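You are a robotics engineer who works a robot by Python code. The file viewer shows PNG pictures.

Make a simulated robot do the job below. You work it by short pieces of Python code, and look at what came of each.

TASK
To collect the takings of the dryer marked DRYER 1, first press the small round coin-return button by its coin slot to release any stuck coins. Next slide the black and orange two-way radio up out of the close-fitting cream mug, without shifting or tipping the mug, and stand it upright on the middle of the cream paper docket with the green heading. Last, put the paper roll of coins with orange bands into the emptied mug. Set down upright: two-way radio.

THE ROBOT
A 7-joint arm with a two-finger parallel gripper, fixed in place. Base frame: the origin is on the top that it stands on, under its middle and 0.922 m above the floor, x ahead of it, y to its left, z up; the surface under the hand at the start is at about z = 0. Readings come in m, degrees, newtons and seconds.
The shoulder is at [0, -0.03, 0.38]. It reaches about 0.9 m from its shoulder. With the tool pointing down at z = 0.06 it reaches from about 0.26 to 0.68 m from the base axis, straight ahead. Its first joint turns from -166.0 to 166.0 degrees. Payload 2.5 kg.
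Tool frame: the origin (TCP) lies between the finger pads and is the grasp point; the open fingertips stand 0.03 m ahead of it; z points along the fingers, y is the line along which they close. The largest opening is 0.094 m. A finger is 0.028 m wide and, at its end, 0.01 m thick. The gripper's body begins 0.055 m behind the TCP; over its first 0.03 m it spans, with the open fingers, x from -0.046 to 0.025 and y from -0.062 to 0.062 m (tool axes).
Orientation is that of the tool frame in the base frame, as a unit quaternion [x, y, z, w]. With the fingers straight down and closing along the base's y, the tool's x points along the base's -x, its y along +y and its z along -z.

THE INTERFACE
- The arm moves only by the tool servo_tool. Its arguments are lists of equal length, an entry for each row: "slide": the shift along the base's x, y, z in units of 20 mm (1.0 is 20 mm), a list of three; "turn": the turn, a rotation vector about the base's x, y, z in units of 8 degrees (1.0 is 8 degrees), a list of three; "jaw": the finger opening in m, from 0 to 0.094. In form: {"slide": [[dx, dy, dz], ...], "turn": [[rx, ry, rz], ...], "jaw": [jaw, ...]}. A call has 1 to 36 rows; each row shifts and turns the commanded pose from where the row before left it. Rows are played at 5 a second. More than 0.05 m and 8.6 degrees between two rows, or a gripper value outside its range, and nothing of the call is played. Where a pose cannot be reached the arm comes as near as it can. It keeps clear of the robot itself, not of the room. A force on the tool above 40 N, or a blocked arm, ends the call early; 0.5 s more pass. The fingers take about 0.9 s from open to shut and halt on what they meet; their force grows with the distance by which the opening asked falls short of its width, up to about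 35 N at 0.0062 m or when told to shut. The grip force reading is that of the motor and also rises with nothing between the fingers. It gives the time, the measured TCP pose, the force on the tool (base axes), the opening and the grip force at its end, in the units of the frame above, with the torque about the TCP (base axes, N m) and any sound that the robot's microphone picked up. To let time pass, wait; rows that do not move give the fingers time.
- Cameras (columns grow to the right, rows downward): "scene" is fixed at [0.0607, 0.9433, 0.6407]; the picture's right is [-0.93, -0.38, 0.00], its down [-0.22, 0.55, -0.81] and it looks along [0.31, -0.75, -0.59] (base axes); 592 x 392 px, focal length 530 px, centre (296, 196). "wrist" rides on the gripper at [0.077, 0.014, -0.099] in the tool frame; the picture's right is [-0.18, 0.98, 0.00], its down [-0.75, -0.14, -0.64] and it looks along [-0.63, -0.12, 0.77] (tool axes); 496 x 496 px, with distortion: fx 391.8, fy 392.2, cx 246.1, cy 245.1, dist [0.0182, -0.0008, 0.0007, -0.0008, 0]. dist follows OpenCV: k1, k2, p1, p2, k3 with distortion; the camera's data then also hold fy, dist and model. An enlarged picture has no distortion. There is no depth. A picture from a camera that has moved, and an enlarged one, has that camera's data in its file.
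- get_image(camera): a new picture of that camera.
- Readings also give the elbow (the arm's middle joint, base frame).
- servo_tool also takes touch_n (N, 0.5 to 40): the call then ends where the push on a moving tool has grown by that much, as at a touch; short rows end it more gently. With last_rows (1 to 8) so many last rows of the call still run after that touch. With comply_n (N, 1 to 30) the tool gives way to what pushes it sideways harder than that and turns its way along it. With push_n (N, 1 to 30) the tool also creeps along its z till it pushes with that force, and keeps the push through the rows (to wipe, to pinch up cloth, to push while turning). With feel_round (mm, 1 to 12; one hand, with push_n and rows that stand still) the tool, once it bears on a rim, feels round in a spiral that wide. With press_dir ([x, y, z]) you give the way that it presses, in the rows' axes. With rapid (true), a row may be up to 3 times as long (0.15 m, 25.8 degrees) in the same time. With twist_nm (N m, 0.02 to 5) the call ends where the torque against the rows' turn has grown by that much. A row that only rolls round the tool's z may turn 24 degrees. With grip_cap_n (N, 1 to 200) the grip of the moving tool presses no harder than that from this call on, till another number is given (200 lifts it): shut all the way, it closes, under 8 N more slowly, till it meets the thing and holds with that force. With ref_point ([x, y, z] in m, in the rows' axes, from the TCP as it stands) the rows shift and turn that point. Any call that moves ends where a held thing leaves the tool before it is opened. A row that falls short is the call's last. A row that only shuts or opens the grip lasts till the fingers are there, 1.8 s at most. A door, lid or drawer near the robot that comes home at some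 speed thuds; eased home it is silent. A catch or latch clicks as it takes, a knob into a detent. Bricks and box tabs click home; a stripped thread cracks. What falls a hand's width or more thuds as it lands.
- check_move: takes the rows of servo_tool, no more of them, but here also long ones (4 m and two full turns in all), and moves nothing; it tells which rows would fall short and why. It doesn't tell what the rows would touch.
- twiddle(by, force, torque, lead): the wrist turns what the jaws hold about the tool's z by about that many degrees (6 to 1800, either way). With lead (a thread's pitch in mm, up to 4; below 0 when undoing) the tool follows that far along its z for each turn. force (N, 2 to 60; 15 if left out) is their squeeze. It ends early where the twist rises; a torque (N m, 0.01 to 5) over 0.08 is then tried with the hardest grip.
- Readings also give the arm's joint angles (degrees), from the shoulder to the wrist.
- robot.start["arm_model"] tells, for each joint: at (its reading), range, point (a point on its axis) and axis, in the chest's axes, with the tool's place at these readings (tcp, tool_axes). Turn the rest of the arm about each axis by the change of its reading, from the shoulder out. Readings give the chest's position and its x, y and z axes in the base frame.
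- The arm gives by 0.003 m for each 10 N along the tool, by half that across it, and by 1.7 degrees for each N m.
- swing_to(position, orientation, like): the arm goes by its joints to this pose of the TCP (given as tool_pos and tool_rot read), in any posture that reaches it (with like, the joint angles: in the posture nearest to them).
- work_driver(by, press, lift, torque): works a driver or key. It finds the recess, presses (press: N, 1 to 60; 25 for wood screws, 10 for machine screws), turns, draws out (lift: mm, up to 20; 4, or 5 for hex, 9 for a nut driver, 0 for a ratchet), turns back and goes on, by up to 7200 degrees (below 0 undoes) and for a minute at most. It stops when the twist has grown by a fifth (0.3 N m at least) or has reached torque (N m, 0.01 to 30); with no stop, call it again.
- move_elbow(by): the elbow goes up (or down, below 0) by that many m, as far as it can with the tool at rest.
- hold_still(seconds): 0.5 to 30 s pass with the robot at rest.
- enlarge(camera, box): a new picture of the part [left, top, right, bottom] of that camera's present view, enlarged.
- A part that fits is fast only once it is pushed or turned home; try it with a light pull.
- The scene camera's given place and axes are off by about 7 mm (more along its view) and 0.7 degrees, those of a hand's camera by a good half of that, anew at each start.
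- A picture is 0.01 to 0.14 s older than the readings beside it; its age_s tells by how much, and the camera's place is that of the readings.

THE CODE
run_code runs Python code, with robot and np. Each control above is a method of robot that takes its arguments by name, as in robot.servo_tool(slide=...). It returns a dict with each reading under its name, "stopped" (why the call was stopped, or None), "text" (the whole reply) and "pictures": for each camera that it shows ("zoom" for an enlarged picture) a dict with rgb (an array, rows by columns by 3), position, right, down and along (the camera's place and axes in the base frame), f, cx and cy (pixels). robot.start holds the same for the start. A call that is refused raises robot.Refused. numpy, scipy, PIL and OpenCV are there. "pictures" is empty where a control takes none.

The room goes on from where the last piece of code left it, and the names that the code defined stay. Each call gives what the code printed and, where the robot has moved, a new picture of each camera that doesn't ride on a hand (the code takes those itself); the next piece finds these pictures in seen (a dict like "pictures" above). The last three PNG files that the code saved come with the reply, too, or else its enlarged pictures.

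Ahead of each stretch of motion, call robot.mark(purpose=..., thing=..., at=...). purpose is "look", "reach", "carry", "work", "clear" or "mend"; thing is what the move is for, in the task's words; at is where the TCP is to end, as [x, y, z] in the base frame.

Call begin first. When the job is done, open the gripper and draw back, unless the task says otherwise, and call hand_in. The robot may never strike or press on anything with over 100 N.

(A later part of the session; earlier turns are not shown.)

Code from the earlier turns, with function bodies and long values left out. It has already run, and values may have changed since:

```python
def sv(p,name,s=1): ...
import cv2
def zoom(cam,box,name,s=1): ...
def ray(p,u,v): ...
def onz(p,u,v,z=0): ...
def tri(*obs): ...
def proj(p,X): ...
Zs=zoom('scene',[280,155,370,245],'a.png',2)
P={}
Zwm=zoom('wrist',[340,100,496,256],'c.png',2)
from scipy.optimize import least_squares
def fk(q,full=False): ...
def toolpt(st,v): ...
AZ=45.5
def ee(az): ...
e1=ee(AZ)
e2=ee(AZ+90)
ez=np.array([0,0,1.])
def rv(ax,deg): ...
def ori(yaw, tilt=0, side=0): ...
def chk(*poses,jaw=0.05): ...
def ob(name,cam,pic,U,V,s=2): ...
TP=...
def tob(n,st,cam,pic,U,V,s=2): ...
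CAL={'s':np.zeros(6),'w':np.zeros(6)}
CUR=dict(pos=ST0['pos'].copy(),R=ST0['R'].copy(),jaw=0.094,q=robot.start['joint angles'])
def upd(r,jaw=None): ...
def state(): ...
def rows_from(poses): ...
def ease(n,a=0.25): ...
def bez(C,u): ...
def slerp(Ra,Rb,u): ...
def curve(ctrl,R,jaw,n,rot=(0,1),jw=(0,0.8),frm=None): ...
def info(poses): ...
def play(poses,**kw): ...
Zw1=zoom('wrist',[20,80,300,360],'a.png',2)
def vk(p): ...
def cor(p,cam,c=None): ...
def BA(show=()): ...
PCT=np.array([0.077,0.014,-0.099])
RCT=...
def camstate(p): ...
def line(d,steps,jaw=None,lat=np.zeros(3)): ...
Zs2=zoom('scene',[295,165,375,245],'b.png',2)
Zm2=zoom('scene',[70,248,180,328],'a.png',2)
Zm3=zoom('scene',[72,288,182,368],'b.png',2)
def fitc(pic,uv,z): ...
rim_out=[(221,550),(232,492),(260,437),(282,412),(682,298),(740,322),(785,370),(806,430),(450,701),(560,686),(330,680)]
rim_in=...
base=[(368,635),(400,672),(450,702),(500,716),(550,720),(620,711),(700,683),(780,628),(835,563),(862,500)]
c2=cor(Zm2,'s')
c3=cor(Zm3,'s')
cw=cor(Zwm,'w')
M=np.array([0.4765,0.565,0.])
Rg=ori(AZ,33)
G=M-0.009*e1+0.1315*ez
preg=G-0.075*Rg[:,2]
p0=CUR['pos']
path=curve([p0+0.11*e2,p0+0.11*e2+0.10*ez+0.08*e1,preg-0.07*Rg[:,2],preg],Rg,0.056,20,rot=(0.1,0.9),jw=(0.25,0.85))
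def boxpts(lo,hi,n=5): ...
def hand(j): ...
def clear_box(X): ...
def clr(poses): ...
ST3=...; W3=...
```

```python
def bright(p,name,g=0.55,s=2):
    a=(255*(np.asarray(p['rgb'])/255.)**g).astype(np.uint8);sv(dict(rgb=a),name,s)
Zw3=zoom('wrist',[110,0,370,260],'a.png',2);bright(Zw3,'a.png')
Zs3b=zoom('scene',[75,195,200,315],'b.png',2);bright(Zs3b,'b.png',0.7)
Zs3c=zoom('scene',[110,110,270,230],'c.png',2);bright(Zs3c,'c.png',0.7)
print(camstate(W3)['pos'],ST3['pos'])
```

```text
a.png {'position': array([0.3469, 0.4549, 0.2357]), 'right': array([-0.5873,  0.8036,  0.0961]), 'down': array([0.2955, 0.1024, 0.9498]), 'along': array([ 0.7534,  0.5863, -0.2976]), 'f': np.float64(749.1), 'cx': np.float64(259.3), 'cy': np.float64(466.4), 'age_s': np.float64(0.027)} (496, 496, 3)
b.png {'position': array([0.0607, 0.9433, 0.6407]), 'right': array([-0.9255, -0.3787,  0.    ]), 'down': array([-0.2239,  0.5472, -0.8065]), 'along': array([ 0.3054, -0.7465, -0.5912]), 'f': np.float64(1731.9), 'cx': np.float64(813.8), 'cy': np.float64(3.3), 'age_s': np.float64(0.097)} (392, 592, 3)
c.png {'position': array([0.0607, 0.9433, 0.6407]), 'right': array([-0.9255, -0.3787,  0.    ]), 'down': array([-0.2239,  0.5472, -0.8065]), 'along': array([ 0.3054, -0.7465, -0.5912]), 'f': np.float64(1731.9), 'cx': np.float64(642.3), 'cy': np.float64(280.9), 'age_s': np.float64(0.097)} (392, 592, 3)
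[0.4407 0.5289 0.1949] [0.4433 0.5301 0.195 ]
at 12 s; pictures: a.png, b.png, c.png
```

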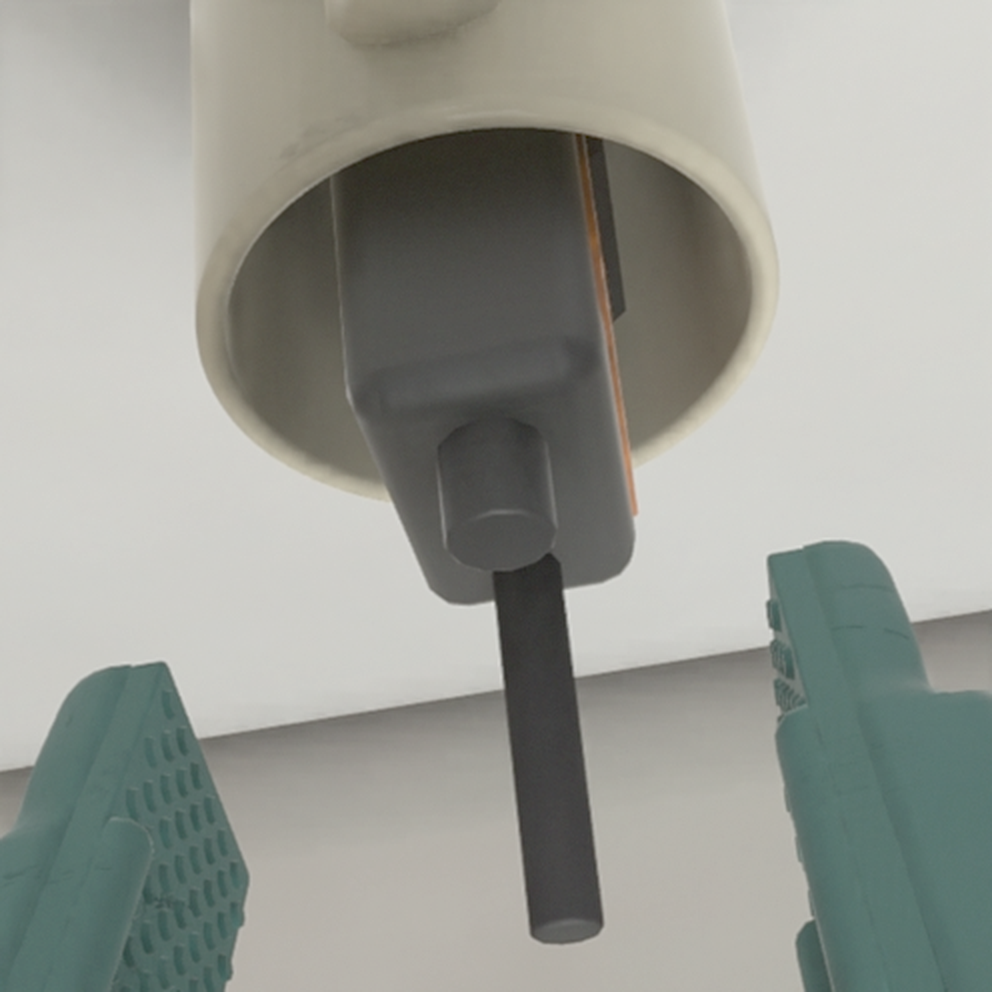

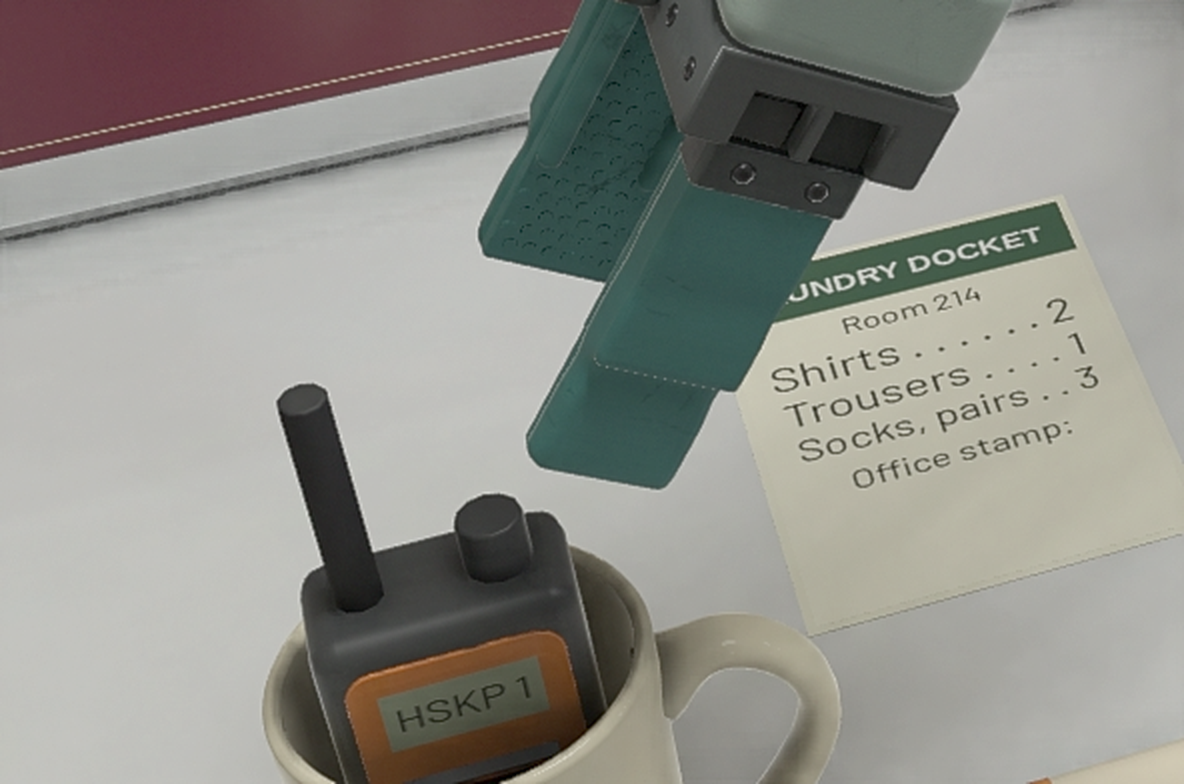

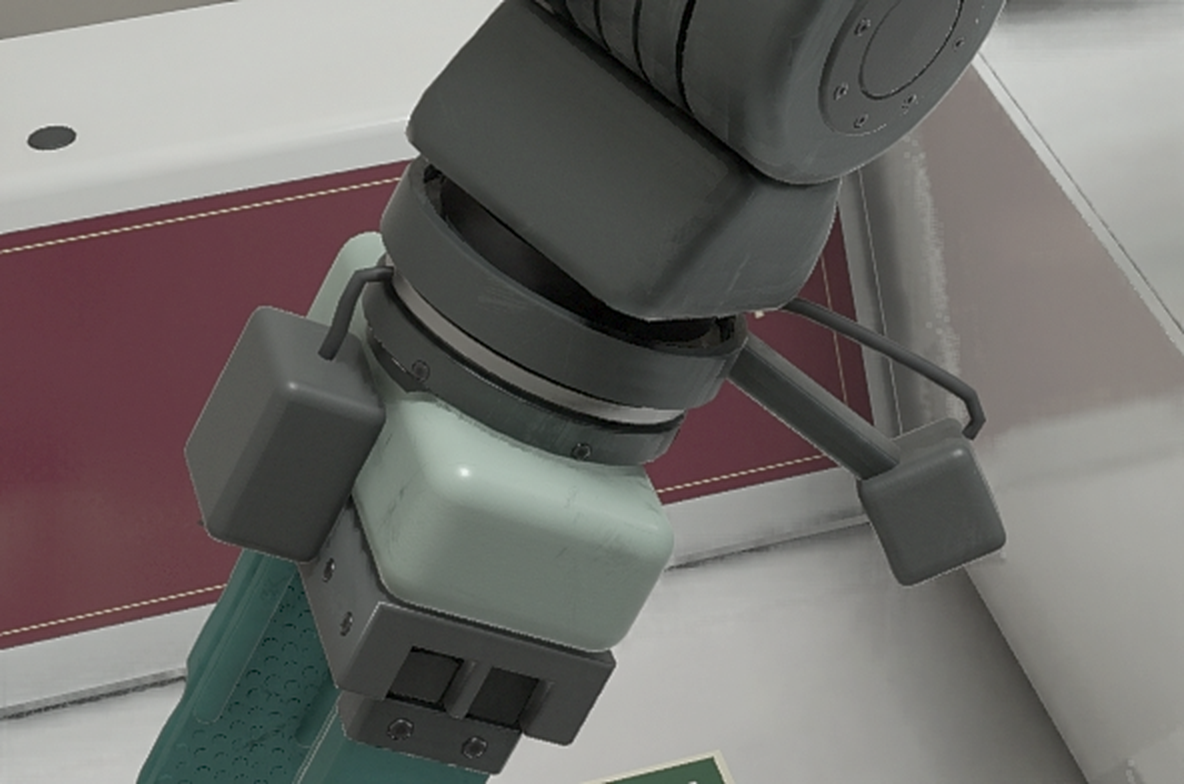

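```python
ob('ant','s',Zm2,280,80);ob('ant','w',Zw3,566,931);ob('knob','s',Zm2,559,254);ob('knob','w',Zw3,500,540)
h=0.0569/2
TP.update({'g-+':([0.0138,-h,0.03],0.0005),'g--':([-0.0138,-h,0.03],0.0005),'g++':([0.0138,h,0.03],0.0005)})
ST3m=dict(pos=(ST3['pos']+camstate(W3)['pos'])/2,R=slerp(ST3['R'],camstate(W3)['R'],.5))
tob('g-+',ST3,'w',Zw3,164,661);tob('g--',ST3,'w',Zw3,249,876);tob('g++',ST3,'w',Zw3,767,555);tob('g--',ST3m,'s',Zs3b,484,256)
BA(['ant','knob','button','d_br','d_tl','roll','g-+','g--','g++'])
c2=cor(Zm2,'s');w3=cor(Zw3,'w')
rim_in_w=[(331,178),(400,145),(500,128),(580,134),(680,172),(735,230),(752,290),(735,350),(690,405),(630,444),(380,480),(300,440),(245,380),(228,320),(250,250),(290,205)]
rim_out_w=[(196,320),(210,380),(260,445),(330,485),(385,499),(635,465),(700,422),(755,358),(779,280)]
for z in (.092,.094,.096): print('rim',z,fitc(c2,rim_out,z),fitc(c2,rim_in,z),'\n   w',fitc(w3,rim_out_w,z),fitc(w3,rim_in_w,z))
def ons(p,U,V,s):
    o,d=ray(p,U/2,V/2);X=o+d*(s-o@e1)/(d@e1);return np.array([X@e1,X@e2,X[2]])
def ont(p,U,V,t):
    o,d=ray(p,U/2,V/2);X=o+d*(t-o@e2)/(d@e2);return np.array([X@e1,X@e2,X[2]])
tk=P['knob']@e2
print('ant base',ont(c2,364,373,P['ant']@e2),'knob base',ont(c2,574,320,tk))
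print('near back',ons(w3,331,180,.714),ons(w3,346,385,.714),'near front',ons(w3,575,135,.714),ons(w3,606,350,.714))
print('far back',ons(w3,428,583,.759),'far front',ons(w3,635,540,.759),'bezel',ons(w3,638,514,.756),ons(w3,583,135,.716),'grille',ons(w3,625,310,.72),ons(w3,605,142,.72))
print('display',[ont(c2,u,v,tk+0.016) for u,v in((392,529),(633,464),(651,540),(415,609),(662,591))])
for st in (ST3,camstate(W3),dict(pos=(toolpt(camstate(W3),[0,0,0])))): print(st['pos']@e1,st['pos']@e2)
print('cam t',w3['position']@e2)
```

```text
s [ 5.2565  3.3409 -1.5751] [ 0.3655 -0.1702 -0.5871]
w [ 4.0424 -2.0823  0.3114] [ 0.2043 -0.2015  0.0325]
[0.1021 0.3379 0.1848] [0.5642 0.5808 0.1584] [-0.0541 -0.0149 -0.0122]
[0.1827 0.4032 0.4832] [-0.2783  0.4248  0.2358] [ 0.0089 -0.0348  0.0364]
[0.3469 0.4549 0.2357] [ 0.0063 -0.0233 -0.0822] [ 0.0014 -0.0006  0.0042]
rms 0.32289581227172387 big []
ant [0.4877 0.5768 0.1756] s,t 0.7533 0.0564
knob [0.4679 0.557  0.134 ] s,t 0.7253 0.0567
button [0.2634 0.289  0.128 ] s,t 0.3907 0.0147
d_br [ 0.4031  0.3833 -0.0003] s,t 0.5559 -0.0188
d_tl [ 0.5815  0.3536 -0.0002] s,t 0.6598 -0.1669
roll [0.3648 0.4813 0.0115] s,t 0.599 0.0772
g-+ [ 0.0137 -0.0288  0.0298] s,t -0.0109 -0.0299
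g-- [-0.0133 -0.0287  0.0301] s,t -0.0298 -0.0107
g++ [0.0137 0.0287 0.0299] s,t 0.0301 0.0103
rim 0.092 (array([0.4786, 0.5648, 0.0399]), np.float64(0.24)) (array([0.4787, 0.5651, 0.0359]), np.float64(0.35)) 
   w (array([0.4795, 0.5679, 0.04  ]), np.float64(0.27)) (array([0.4788, 0.568 , 0.0356]), np.float64(0.39))
rim 0.094 (array([0.4771, 0.5662, 0.0397]), np.float64(0.24)) (array([0.4771, 0.5664, 0.0358]), np.float64(0.35)) 
   w (array([0.4776, 0.5664, 0.0394]), np.float64(0.27)) (array([0.4769, 0.5664, 0.0351]), np.float64(0.38))
rim 0.096 (array([0.4755, 0.5676, 0.0396]), np.float64(0.24)) (array([0.4756, 0.5678, 0.0356]), np.float64(0.35)) 
   w (array([0.4757, 0.5648, 0.0388]), np.float64(0.27)) (array([0.475 , 0.5649, 0.0346]), np.float64(0.38))
ant base [0.7534 0.0564 0.1218] knob base [0.7255 0.0567 0.1215]
near back [0.714  0.0416 0.0863] [0.714  0.0417 0.1168] near front [0.714  0.0724 0.0874] [0.714  0.0726 0.1189]
far back [0.759  0.0413 0.1177] far front [0.759  0.0721 0.1166] bezel [0.756  0.0731 0.1144] [0.716  0.0733 0.0856] grille [0.72   0.0754 0.109 ] [0.72   0.0759 0.0834]
display [array([0.7544, 0.0727, 0.1075]), array([0.7223, 0.0727, 0.1072]), array([0.7225, 0.0727, 0.0921]), array([0.7545, 0.0727, 0.0916]), array([0.7227, 0.0727, 0.0818])]
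0.6888071399607556 0.05536807689530239
0.686080923125527 0.056391009072004374
0.686080923125527 0.056391009072004374
cam t 0.0756571397273455
at 12 s; pictures: none, as the robot has not moved
```

```python
M=np.array([0.4772,0.5664,0.])
G=0.7295*e1+0.0571*e2+0.1315*ez
tgt=CUR['pos']+(G-camstate(W3)['pos'])
path=curve([tgt],CUR['R'],0.044,8,jw=(0.3,1))
if 'every row' in info(path):
    robot.mark(purpose='reach',thing='two-way radio',at=G.tolist())
    r=play(path);ST4=state()
    Zw4=zoom('wrist',[110,50,370,310],'a.png',2);bright(Zw4,'a.png')
    Zs4=zoom('scene',[65,215,200,365],'b.png',2)
    cs=camstate(Zw4);print(cs['pos'],cs['pos']@e1,cs['pos']@e2,G)
    print([proj(cor(Zw4,'w'),P[k])*2 for k in('knob','ant')])
```

```text
rows 8 max mm 12.8 max deg 0.0
every row is in reach
clock: 13.4
tool_pos: [0.4718, 0.5598, 0.1317]
tool_rot: [-0.369, 0.886, 0.105, 0.261]
force: [0.5, -0.5, -0.7]
moment: [0.02, 0.01, 0.02]
gripper_width: 0.044
grasp_force: 0.1
joint angles: [-46.8, 72.5, 13.6, 53.0, -35.0, 25.5, 29.9]
elbow: [0.2381, 0.2368, 0.455]
joints allow a turn about the tool's z of: [190.0, -220.0]
chest position: [-0.0001, -0.0005, 0.3808]
chest axes: [[1.0, 0.0, 0.0], [0.0, 1.0, 0.0], [0.0, 0.0, 1.0]]
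stopped: None | err mm [-1.4271 -1.7656  0.1321] deg [-0.4432  0.2075 -0.0959]
a.png {'position': array([0.376 , 0.4882, 0.1732]), 'right': array([-0.5868,  0.8041,  0.0946]), 'down': array([0.3002, 0.1077, 0.9477]), 'along': array([ 0.752 ,  0.5846, -0.3046]), 'f': np.float64(749.2), 'cx': np.float64(259.3), 'cy': np.float64(371.7), 'age_s': np.float64(0.043)} (496, 496, 3)
b.png {'position': array([0.0607, 0.9433, 0.6407]), 'right': array([-0.9255, -0.3787,  0.    ]), 'down': array([-0.2239,  0.5472, -0.8065]), 'along': array([ 0.3054, -0.7465, -0.5912]), 'f': np.float64(1385.5), 'cx': np.float64(723.3), 'cy': np.float64(-49.7), 'age_s': np.float64(0.079)} (392, 592, 3)
[0.4696 0.5619 0.1316] 0.7299278449843358 0.05895010253012509 [0.4706 0.5603 0.1315]
[array([445.2236, 748.6073]), array([ 545.3633, 1276.6574])]
at 13 s; pictures: scene, a.png, b.png
```

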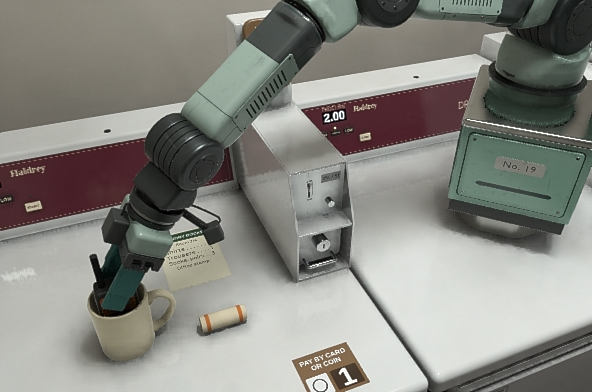

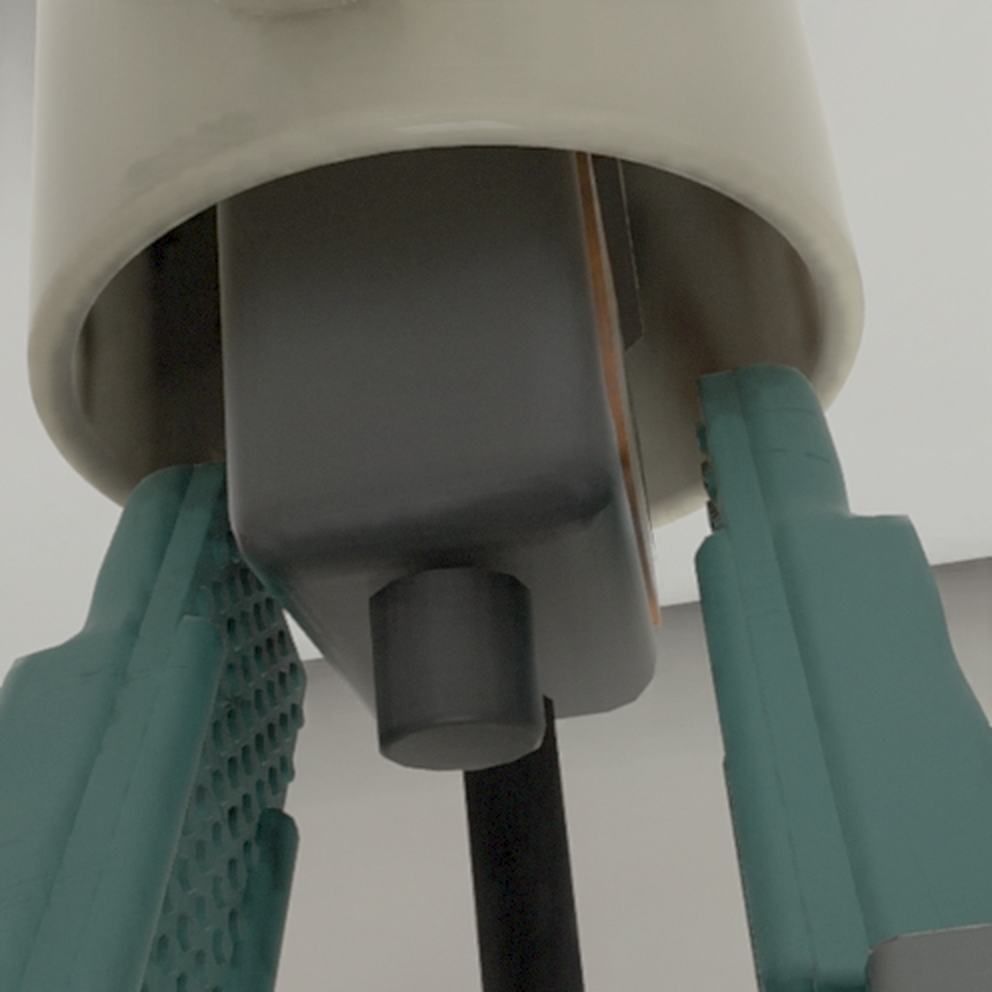

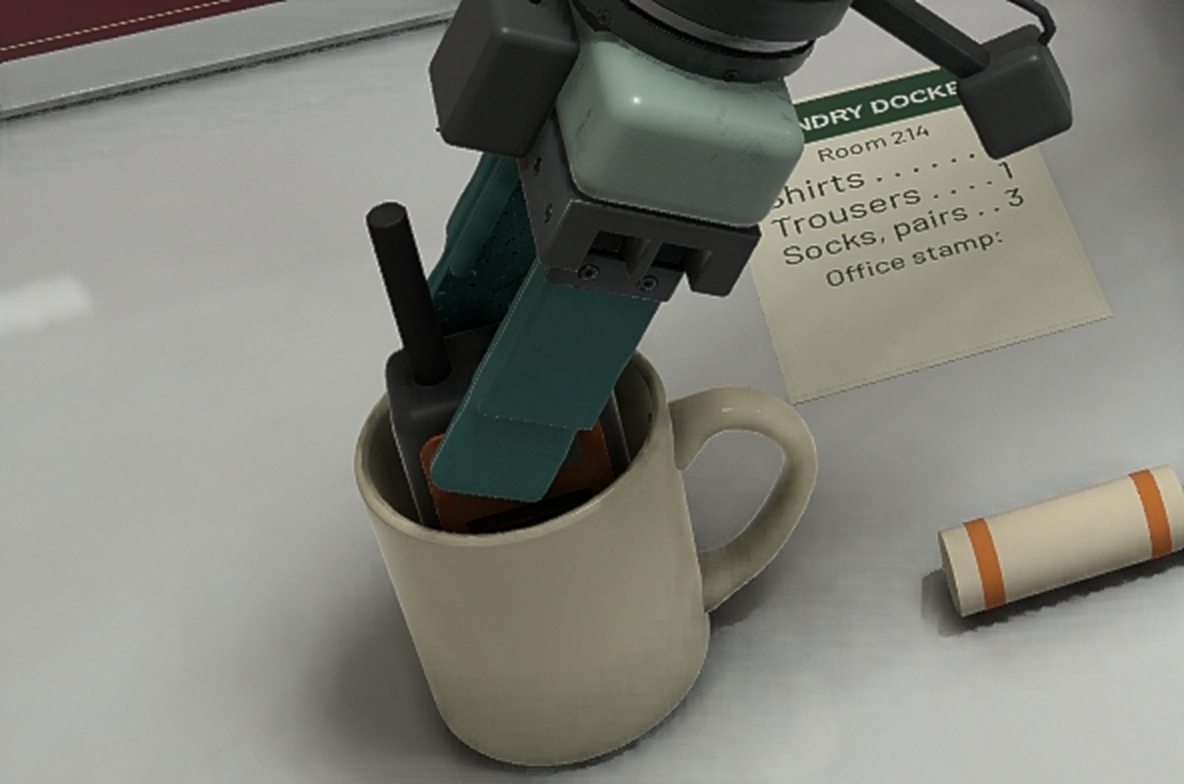

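```python
robot.mark(purpose='reach',thing='two-way radio',at=G.tolist())
path=[(CUR['pos']-0.0004*e2,CUR['R'],j) for j in (0.038,0.033,0.028,0.0)]
r=play(path);ST5=state()
Zw5=zoom('wrist',[110,50,370,310],'a.png',2);bright(Zw5,'a.png')
Zs5=zoom('scene',[65,215,200,365],'b.png',2)
cs=camstate(Zw5);print(cs['pos'],cs['pos']@e1,cs['pos']@e2,fk(CUR['q'])[0])
```

```text
clock: 15.1
tool_pos: [0.4703, 0.5612, 0.1325]
tool_rot: [-0.37, 0.885, 0.107, 0.261]
force: [0.2, -0.3, 2.6]
mean force: [0.59, 0.21, 2.47]
moment: [-0.03, 0.02, 0.02]
gripper_width: 0.0318
grasp_force: 34.5
joint angles: [-46.8, 72.3, 13.6, 53.3, -35.0, 25.3, 30.0]
elbow: [0.2413, 0.2376, 0.4563]
joints allow a turn about the tool's z of: [190.0, -220.0]
chest position: [-0.0001, -0.0005, 0.3808]
chest axes: [[1.0, 0.0, 0.0], [0.0, 1.0, 0.0001], [0.0, -0.0001, 1.0]]
stopped: None | err mm [-1.7853  1.6804  0.8   ] deg [0.1852 0.0426 0.2036]
a.png {'position': array([0.3774, 0.4862, 0.1736]), 'right': array([-0.587 ,  0.804 ,  0.0947]), 'down': array([0.2977, 0.1056, 0.9487]), 'along': array([ 0.7529,  0.5851, -0.3013]), 'f': np.float64(749.2), 'cx': np.float64(259.3), 'cy': np.float64(371.7), 'age_s': np.float64(0.042)} (496, 496, 3)
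b.png {'position': array([0.0607, 0.9433, 0.6407]), 'right': array([-0.9255, -0.3787,  0.    ]), 'down': array([-0.2239,  0.5472, -0.8065]), 'along': array([ 0.3054, -0.7465, -0.5912]), 'f': np.float64(1385.5), 'cx': np.float64(723.3), 'cy': np.float64(-49.7), 'age_s': np.float64(0.112)} (392, 592, 3)
[0.4711 0.56   0.1324] 0.7296182738518118 0.05651192584478592 [0.4714 0.5605 0.1329]
at 15 s; pictures: scene, a.png, b.png
```

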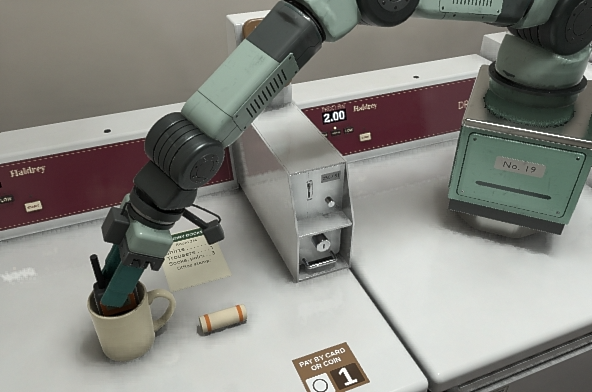

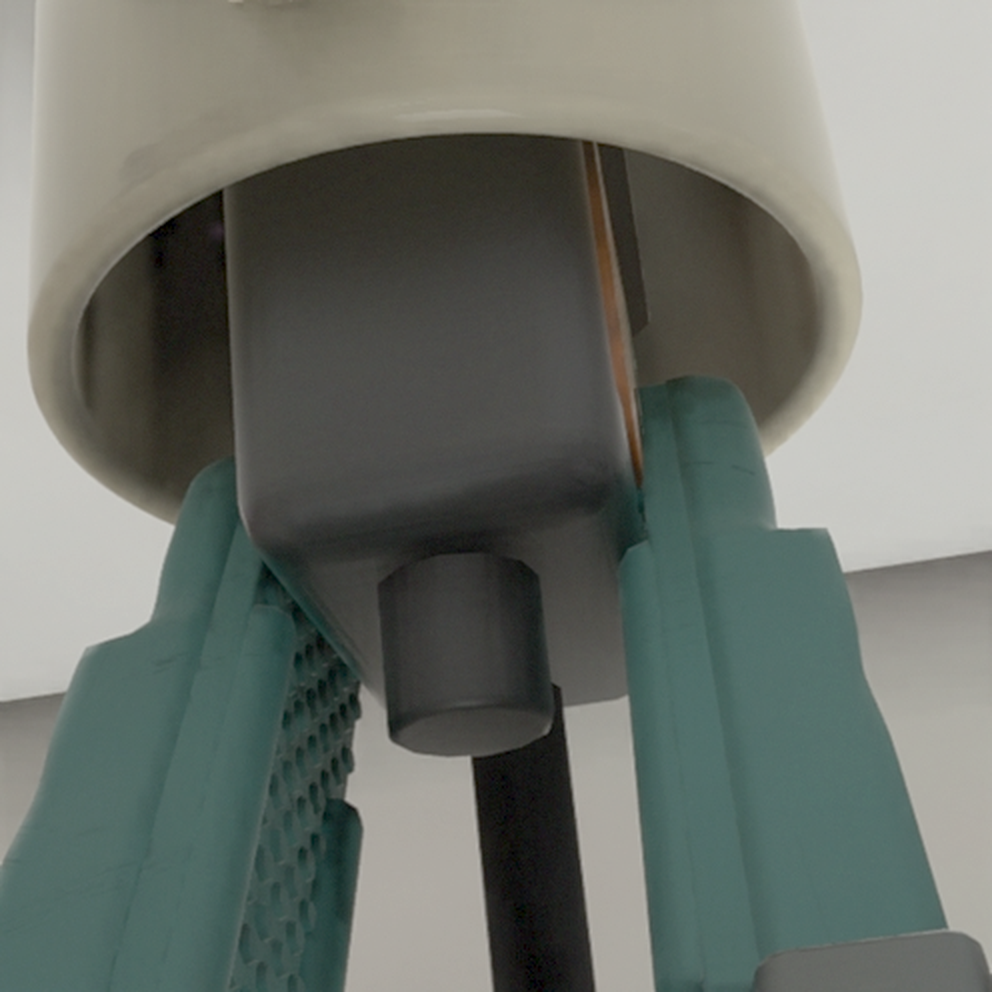

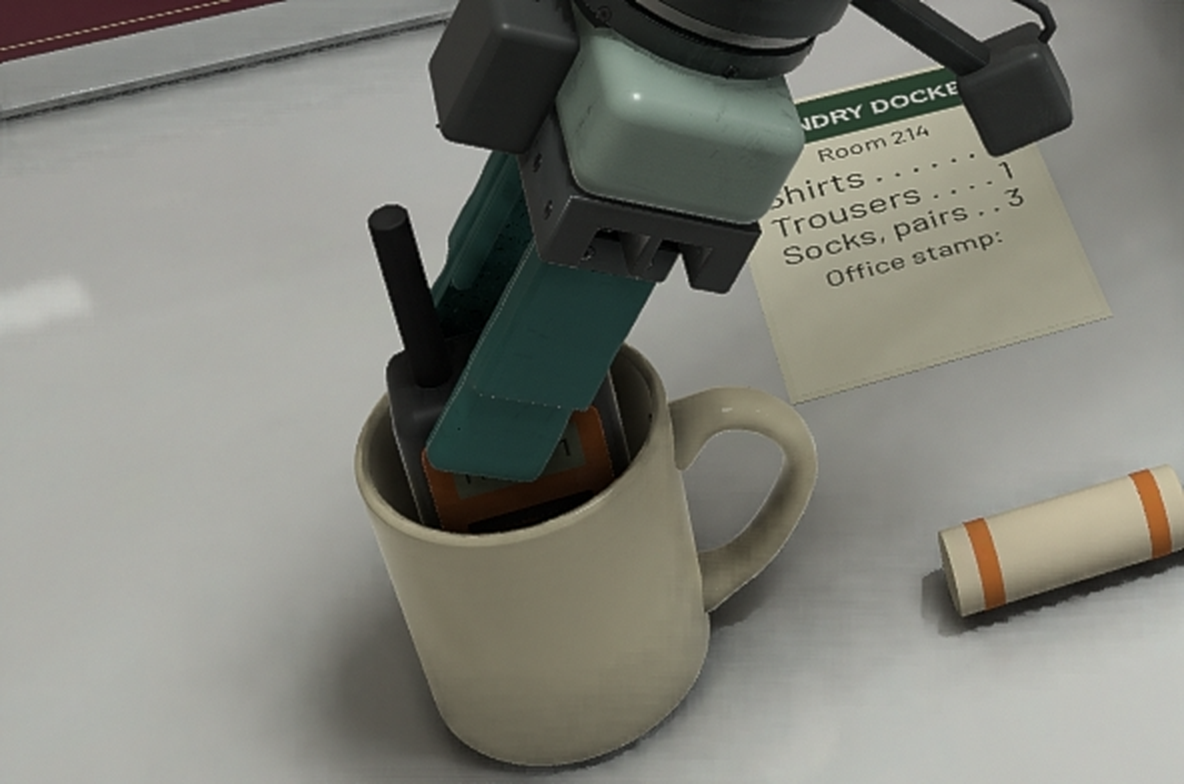

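```python
def mugshift():
    p=robot.enlarge(camera='scene',box=[72,288,182,368])['pictures']['zoom']
    g=lambda q:cv2.cvtColor(np.asarray(q['rgb']).astype(np.uint8),cv2.COLOR_RGB2LAB)[...,2].astype(np.float32)
    T=g(Zm3)[180:370,120:450];R=cv2.matchTemplate(g(p)[165:385,105:465],T,cv2.TM_CCOEFF_NORMED);_,m,_,l=cv2.minMaxLoc(R)
    return np.array(l)-15,round(m,3)
robot.mark(purpose='carry',thing='two-way radio',at=(G+0.115*ez).tolist())
r=play(line(ez,[.002,.004,.005,.005,.004]))
sh=mugshift();print('mug shift px (0.3 mm each)',sh)
if np.abs(sh[0]).max()<=1:
    path=curve([CUR['pos']+0.095*ez],CUR['R'],0.0,12)
    if 'every row' in info(path): r=play(path)
    print(mugshift())
ST6=state()
Zw6=zoom('wrist',[110,0,420,310],'a.png',2);bright(Zw6,'a.png')
Zs6=zoom('scene',[30,160,230,365],'b.png',2)
cs=camstate(Zw6);print(cs['pos'],cs['pos']@e1,cs['pos']@e2,fk(CUR['q'])[0])
```

```text
clock: 16.6
tool_pos: [0.4718, 0.5608, 0.151]
tool_rot: [-0.37, 0.885, 0.107, 0.261]
force: [1.1, -0.1, -0.7]
moment: [-0.01, -0.01, 0.02]
gripper_width: 0.0317
grasp_force: 34.7
joint angles: [-46.4, 70.2, 14.1, 54.3, -34.6, 26.5, 29.4]
elbow: [0.2371, 0.236, 0.4678]
joints allow a turn about the tool's z of: [190.0, -210.0]
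chest position: [-0.0001, -0.0005, 0.3808]
chest axes: [[1.0, 0.0, 0.0], [0.0, 1.0, 0.0], [0.0, 0.0, 1.0]]
stopped: None | err mm [ 1.5 -0.4 -1.5] deg [0. 0. 0.]
mug shift px (0.3 mm each) (array([0, 0]), 0.984)
rows 12 max mm 10.6 max deg 0.0
every row is in reach
clock: 19.3
tool_pos: [0.4716, 0.5603, 0.2466]
tool_rot: [-0.37, 0.885, 0.107, 0.261]
force: [-0.2, 0.7, -2.0]
moment: [0.0, 0.01, -0.02]
gripper_width: 0.0317
grasp_force: 34.8
joint angles: [-45.0, 61.6, 17.3, 55.3, -31.9, 34.3, 25.6]
elbow: [0.2317, 0.2174, 0.5218]
joints allow a turn about the tool's z of: [190.0, -210.0]
chest position: [-0.0001, -0.0005, 0.3808]
chest axes: [[1.0, 0.0, 0.0], [0.0, 1.0, 0.0], [0.0, 0.0, 1.0]]
stopped: None | err mm [-0.2 -0.5  0.6] deg [0. 0. 0.]
(array([0, 0]), 0.984)
a.png {'position': array([0.3768, 0.4847, 0.2901]), 'right': array([-0.5879,  0.8035,  0.0944]), 'down': array([0.298 , 0.1066, 0.9486]), 'along': array([ 0.7521,  0.5858, -0.302 ]), 'f': np.float64(629.1), 'cx': np.float64(217.5), 'cy': np.float64(391.3), 'age_s': np.float64(0.039)} (496, 496, 3)
b.png {'position': array([0.0607, 0.9433, 0.6407]), 'right': array([-0.9255, -0.3787,  0.    ]), 'down': array([-0.2239,  0.5472, -0.8065]), 'along': array([ 0.3054, -0.7465, -0.5912]), 'f': np.float64(1013.8), 'cx': np.float64(566.0), 'cy': np.float64(68.8), 'age_s': np.float64(0.109)} (392, 592, 3)
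[0.4704 0.5586 0.2488] 0.728116476022441 0.05602084353764913 [0.4713 0.5594 0.2474]
at 19 s; pictures: scene, a.png, b.png
```

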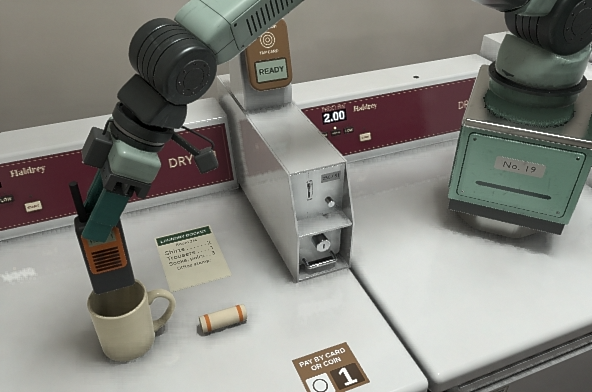

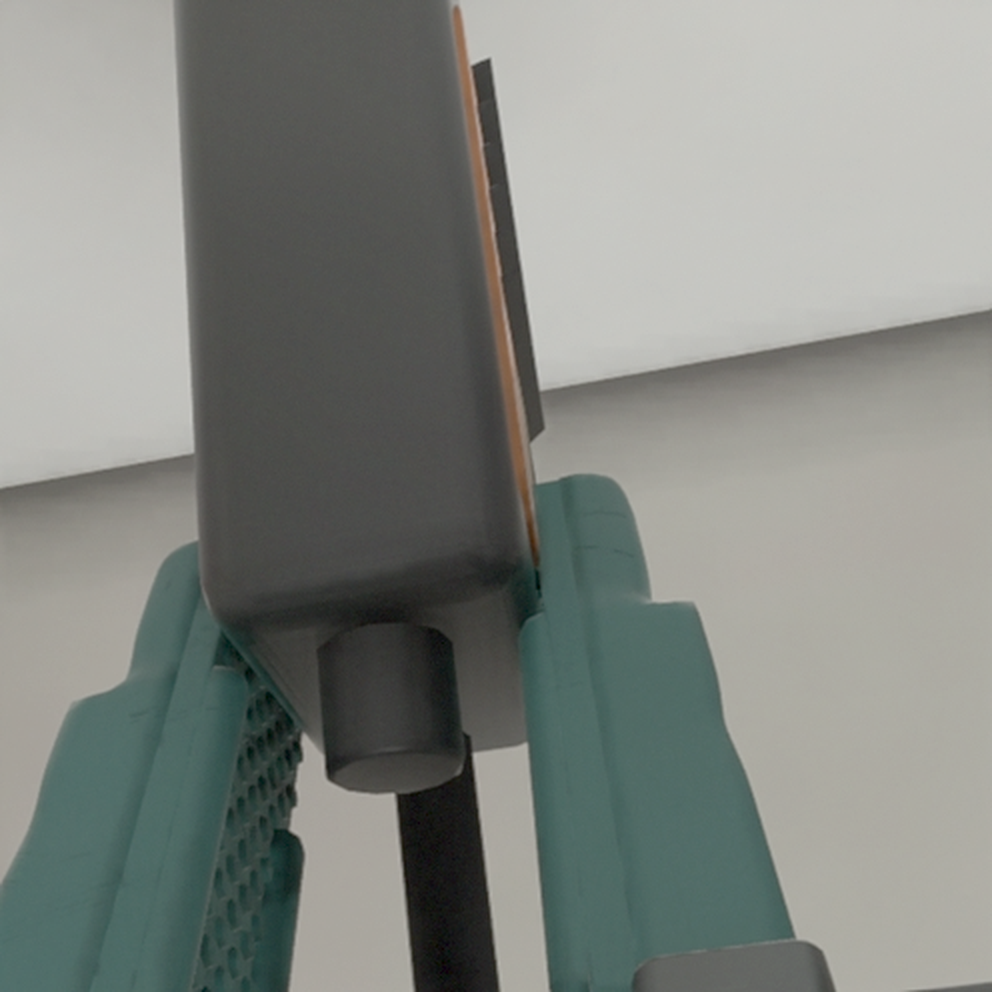

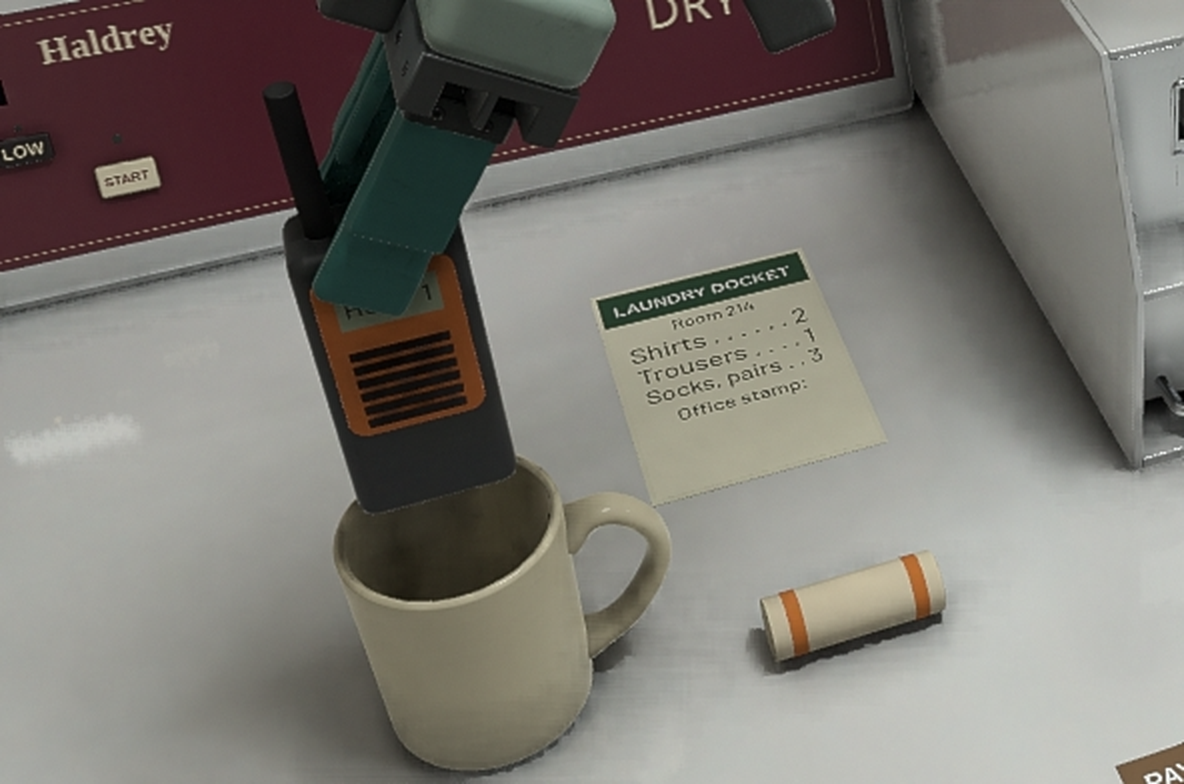

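```python
Zs6b=zoom('scene',[60,175,160,300],'a.png',2);bright(Zs6b,'a.png',0.7)
Zr=zoom('scene',[185,295,260,345],'b.png',2)
Zwr=zoom('scene',[80,5,260,180],'c.png',2);bright(Zwr,'c.png',0.7)
s6=cor(Zs6,'s')
print('bottom',ont(s6,380,512,0.0715),ont(s6,505,478,0.0715),'ant',ont(s6,280,91,0.0568))
def intool(p,U,V,x):
    st=camstate(p);o,d=ray(cor(p,'w',CAL['w']),U/2,V/2);o=st['R'].T@(o-st['pos']);d=st['R'].T@d;return o+d*(x-o[0])/d[0]
for uv in((835,285),(855,335),(870,416),(887,418),(897,500),(902,570),(920,640),(940,790),(660,305),(645,345),(635,448),(582,465),(570,540),(553,615),(532,690),(499,845)): print(uv,intool(Zw1,*uv,0.012)*1000)
```

```text
a.png {'position': array([0.0607, 0.9433, 0.6407]), 'right': array([-0.9255, -0.3787,  0.    ]), 'down': array([-0.2239,  0.5472, -0.8065]), 'along': array([ 0.3054, -0.7465, -0.5912]), 'f': np.float64(1662.6), 'cx': np.float64(879.3), 'cy': np.float64(65.9), 'age_s': np.float64(0.109)} (392, 592, 3)
b.png {'position': array([0.0607, 0.9433, 0.6407]), 'right': array([-0.9255, -0.3787,  0.    ]), 'down': array([-0.2239,  0.5472, -0.8065]), 'along': array([ 0.3054, -0.7465, -0.5912]), 'f': np.float64(4156.5), 'cx': np.float64(872.2), 'cy': np.float64(-776.2), 'age_s': np.float64(0.109)} (392, 592, 3)
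c.png {'position': array([0.0607, 0.9433, 0.6407]), 'right': array([-0.9255, -0.3787,  0.    ]), 'down': array([-0.2239,  0.5472, -0.8065]), 'along': array([ 0.3054, -0.7465, -0.5912]), 'f': np.float64(1187.6), 'cx': np.float64(578.2), 'cy': np.float64(427.8), 'age_s': np.float64(0.109)} (392, 592, 3)
bottom [0.7578 0.0715 0.1231] [0.7156 0.0715 0.1232] ant [0.7519 0.0568 0.2884]
(835, 285) [12.      9.1015 29.4411]
(855, 335) [12.     10.825  18.8449]
(870, 416) [12.     11.7196  4.5647]
(887, 418) [12.     13.1693  3.8299]
(897, 500) [12.     13.4066 -8.1341]
(902, 570) [ 12.      13.32   -16.9165]
(920, 640) [ 12.      14.1496 -24.8748]
(940, 790) [ 12.      14.4871 -38.8871]
(660, 305) [12.     -9.1866 31.6242]
(645, 345) [ 12.     -10.0775  23.7568]
(635, 448) [12.     -9.3494  5.4571]
(582, 465) [ 12.     -14.0591   4.0852]
(570, 540) [ 12.     -13.7081  -6.8015]
(553, 615) [ 12.     -13.8159 -16.2062]
(532, 690) [ 12.     -14.2233 -24.4368]
(499, 845) [ 12.     -14.2055 -38.8383]
at 19 s; pictures: a.png, b.png, c.png
```

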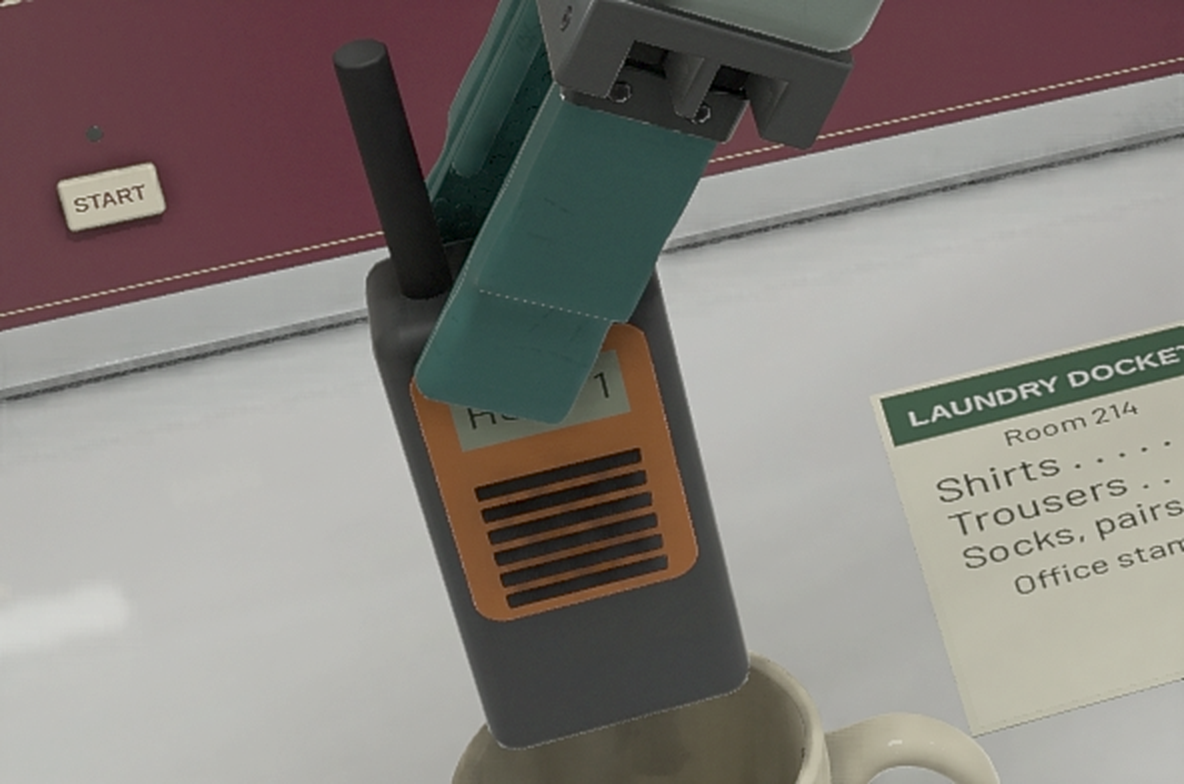

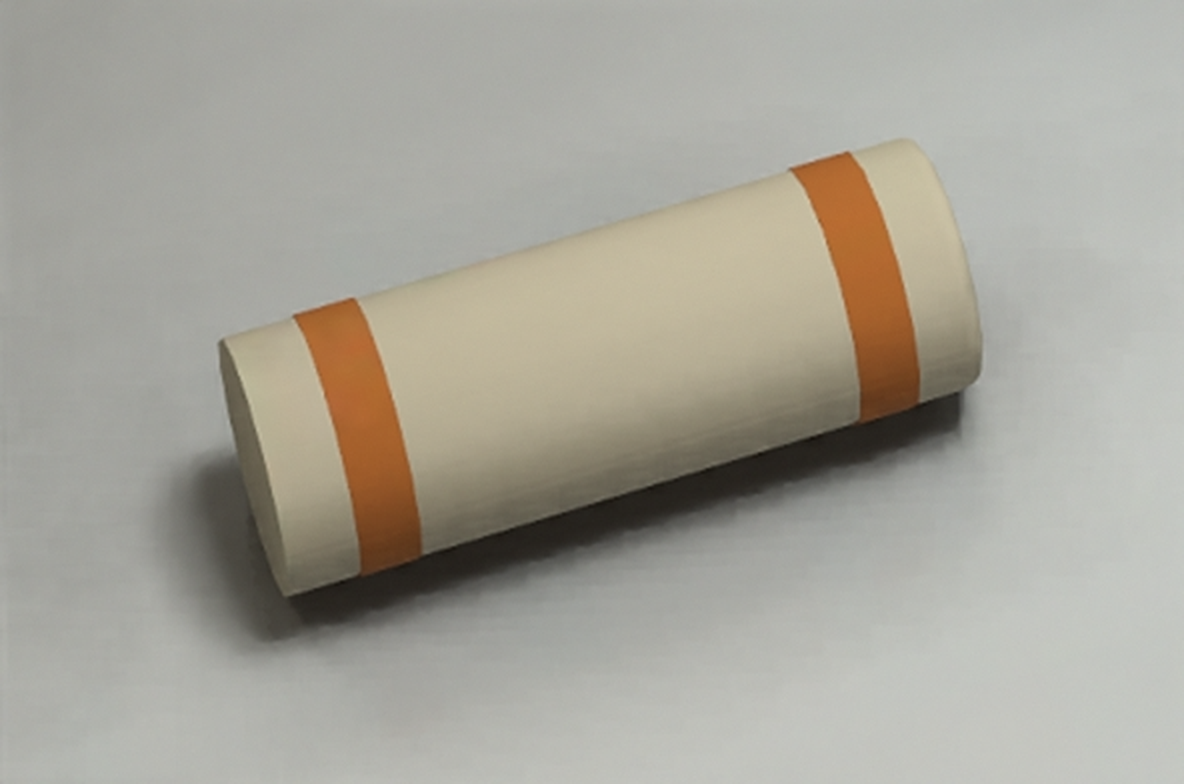

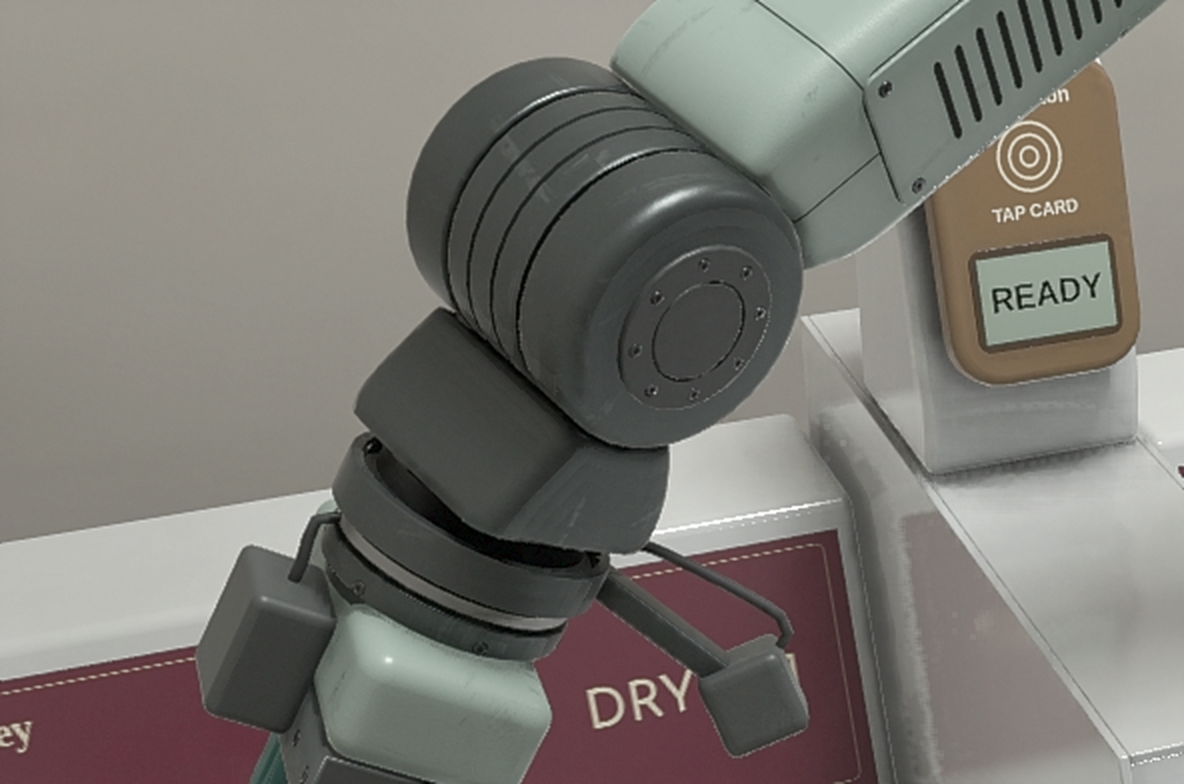

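```python
def hand(j):
    h=j/2;L=[]
    for s in(1,-1):
        L+=[boxpts([-.014,s*h,.005],[.014,s*(h+.0105),.03]),boxpts([-.014,s*h,-.055],[.014,s*(h+.0145),.005])]
    L+=[boxpts([-.027,-.05,-.105],[.027,.05,-.055]),boxpts([-.046,-.02,-.11],[-.025,.02,-.065]),boxpts([-.04,-.04,-.17],[.04,.04,-.105]),boxpts([-.048,-.048,-.245],[.048,.048,-.17])]
    L+=[PCT+boxpts([-.014,-.014,-.036],[.014,.014,.002])@RCT.T]
    return np.vstack(L)
def best(*pics):
    L=[CUR['pos'],fk(CUR['q'])[0]]+[camstate(p)['pos'] for p in pics];CUR['pos']=np.mean(L,0);return CUR['pos']
best(Zw6)
DC=np.mean([P[k] for k in('d_tl','d_tr','d_br','d_bl')],0);print(DC,DC@e1,DC@e2)
FOOT=CUR['R'].T@(0.008*e1-0.1256*ez)
Rp=rv(ez,-40)@CUR['R']
PL=np.array([DC[0],DC[1],0.0])-Rp@FOOT;p0=CUR['pos'];above=PL+0.012*ez
hz=lambda p,z:np.array([p[0],p[1],z])
path=curve([hz(p0+(PL-p0)*0.5,p0[2]+0.005),hz(PL,p0[2]),hz(PL,0.19),above],Rp,0.0,16,rot=(0,0.7))
clr(path)
print([(int(1000*np.linalg.norm((p+R@FOOT-M)[:2])),int(1000*(p+R@FOOT)[2])) for p,R,j in path])
if 'every row' in info(path):
    robot.mark(purpose='carry',thing='two-way radio',at=PL.tolist())
    r=play(path);ST7=state()
    Zw7=zoom('wrist',[0,0,496,496],'a.png',2);bright(Zw7,'a.png',0.7)
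    Zs7=zoom('scene',[110,130,290,300],'b.png',2)
    print(camstate(Zw7)['pos'],fk(CUR['q'])[0],above)
```

```text
[ 0.4922  0.3685 -0.0002] 0.6078144434914439 -0.09283633882781972
box mm [150, 144, 134, 122, 109, 98, 88, 77, 67, 57, 46, 33, 29, 27, 26, 25] 
lowest mm [214, 215, 215, 215, 213, 209, 203, 194, 183, 170, 155, 139, 124, 113, 106, 104]
[(5, 122), (17, 122), (37, 123), (64, 122), (93, 120), (119, 116), (142, 110), (160, 101), (175, 91), (186, 78), (193, 63), (196, 46), (198, 31), (198, 20), (198, 14), (198, 12)]
rows 16 max mm 28.5 max deg 4.8
every row is in reach
clock: 22.8
tool_pos: [0.4865, 0.367, 0.136]
tool_rot: [-0.044, 0.958, 0.009, 0.283]
force: [0.4, 0.7, -2.5]
moment: [-0.03, 0.0, -0.05]
gripper_width: 0.0317
grasp_force: 34.3
joint angles: [-59.2, 57.9, -19.7, 89.2, -32.1, 13.1, 76.7]
elbow: [0.1796, 0.2432, 0.5467]
joints allow a turn about the tool's z of: [180.0, -280.0]
chest position: [-0.0001, -0.0005, 0.3808]
chest axes: [[1.0, 0.0, 0.0], [0.0, 1.0, 0.0], [0.0, 0.0, 1.0]]
stopped: None | err mm [ 2.2248 -0.6873 -1.6   ] deg [-0.212  -0.1418 -0.1839]
a.png {'position': array([0.364 , 0.3721, 0.1772]), 'right': array([0.0652, 0.9935, 0.0934]), 'down': array([ 0.2961, -0.1086,  0.949 ]), 'along': array([ 0.9529, -0.0342, -0.3013]), 'f': np.float64(394.6), 'cx': np.float64(245.6), 'cy': np.float64(245.4), 'age_s': np.float64(0.036)} (496, 496, 3)
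b.png {'position': array([0.0607, 0.9433, 0.6407]), 'right': array([-0.9255, -0.3787,  0.    ]), 'down': array([-0.2239,  0.5472, -0.8065]), 'along': array([ 0.3054, -0.7465, -0.5912]), 'f': np.float64(1222.5), 'cx': np.float64(517.4), 'cy': np.float64(152.2), 'age_s': np.float64(0.073)} (392, 592, 3)
[0.4832 0.3686 0.136 ] [0.4848 0.368  0.1373] [0.4843 0.3677 0.1376]
at 23 s; pictures: scene, a.png, b.png
```

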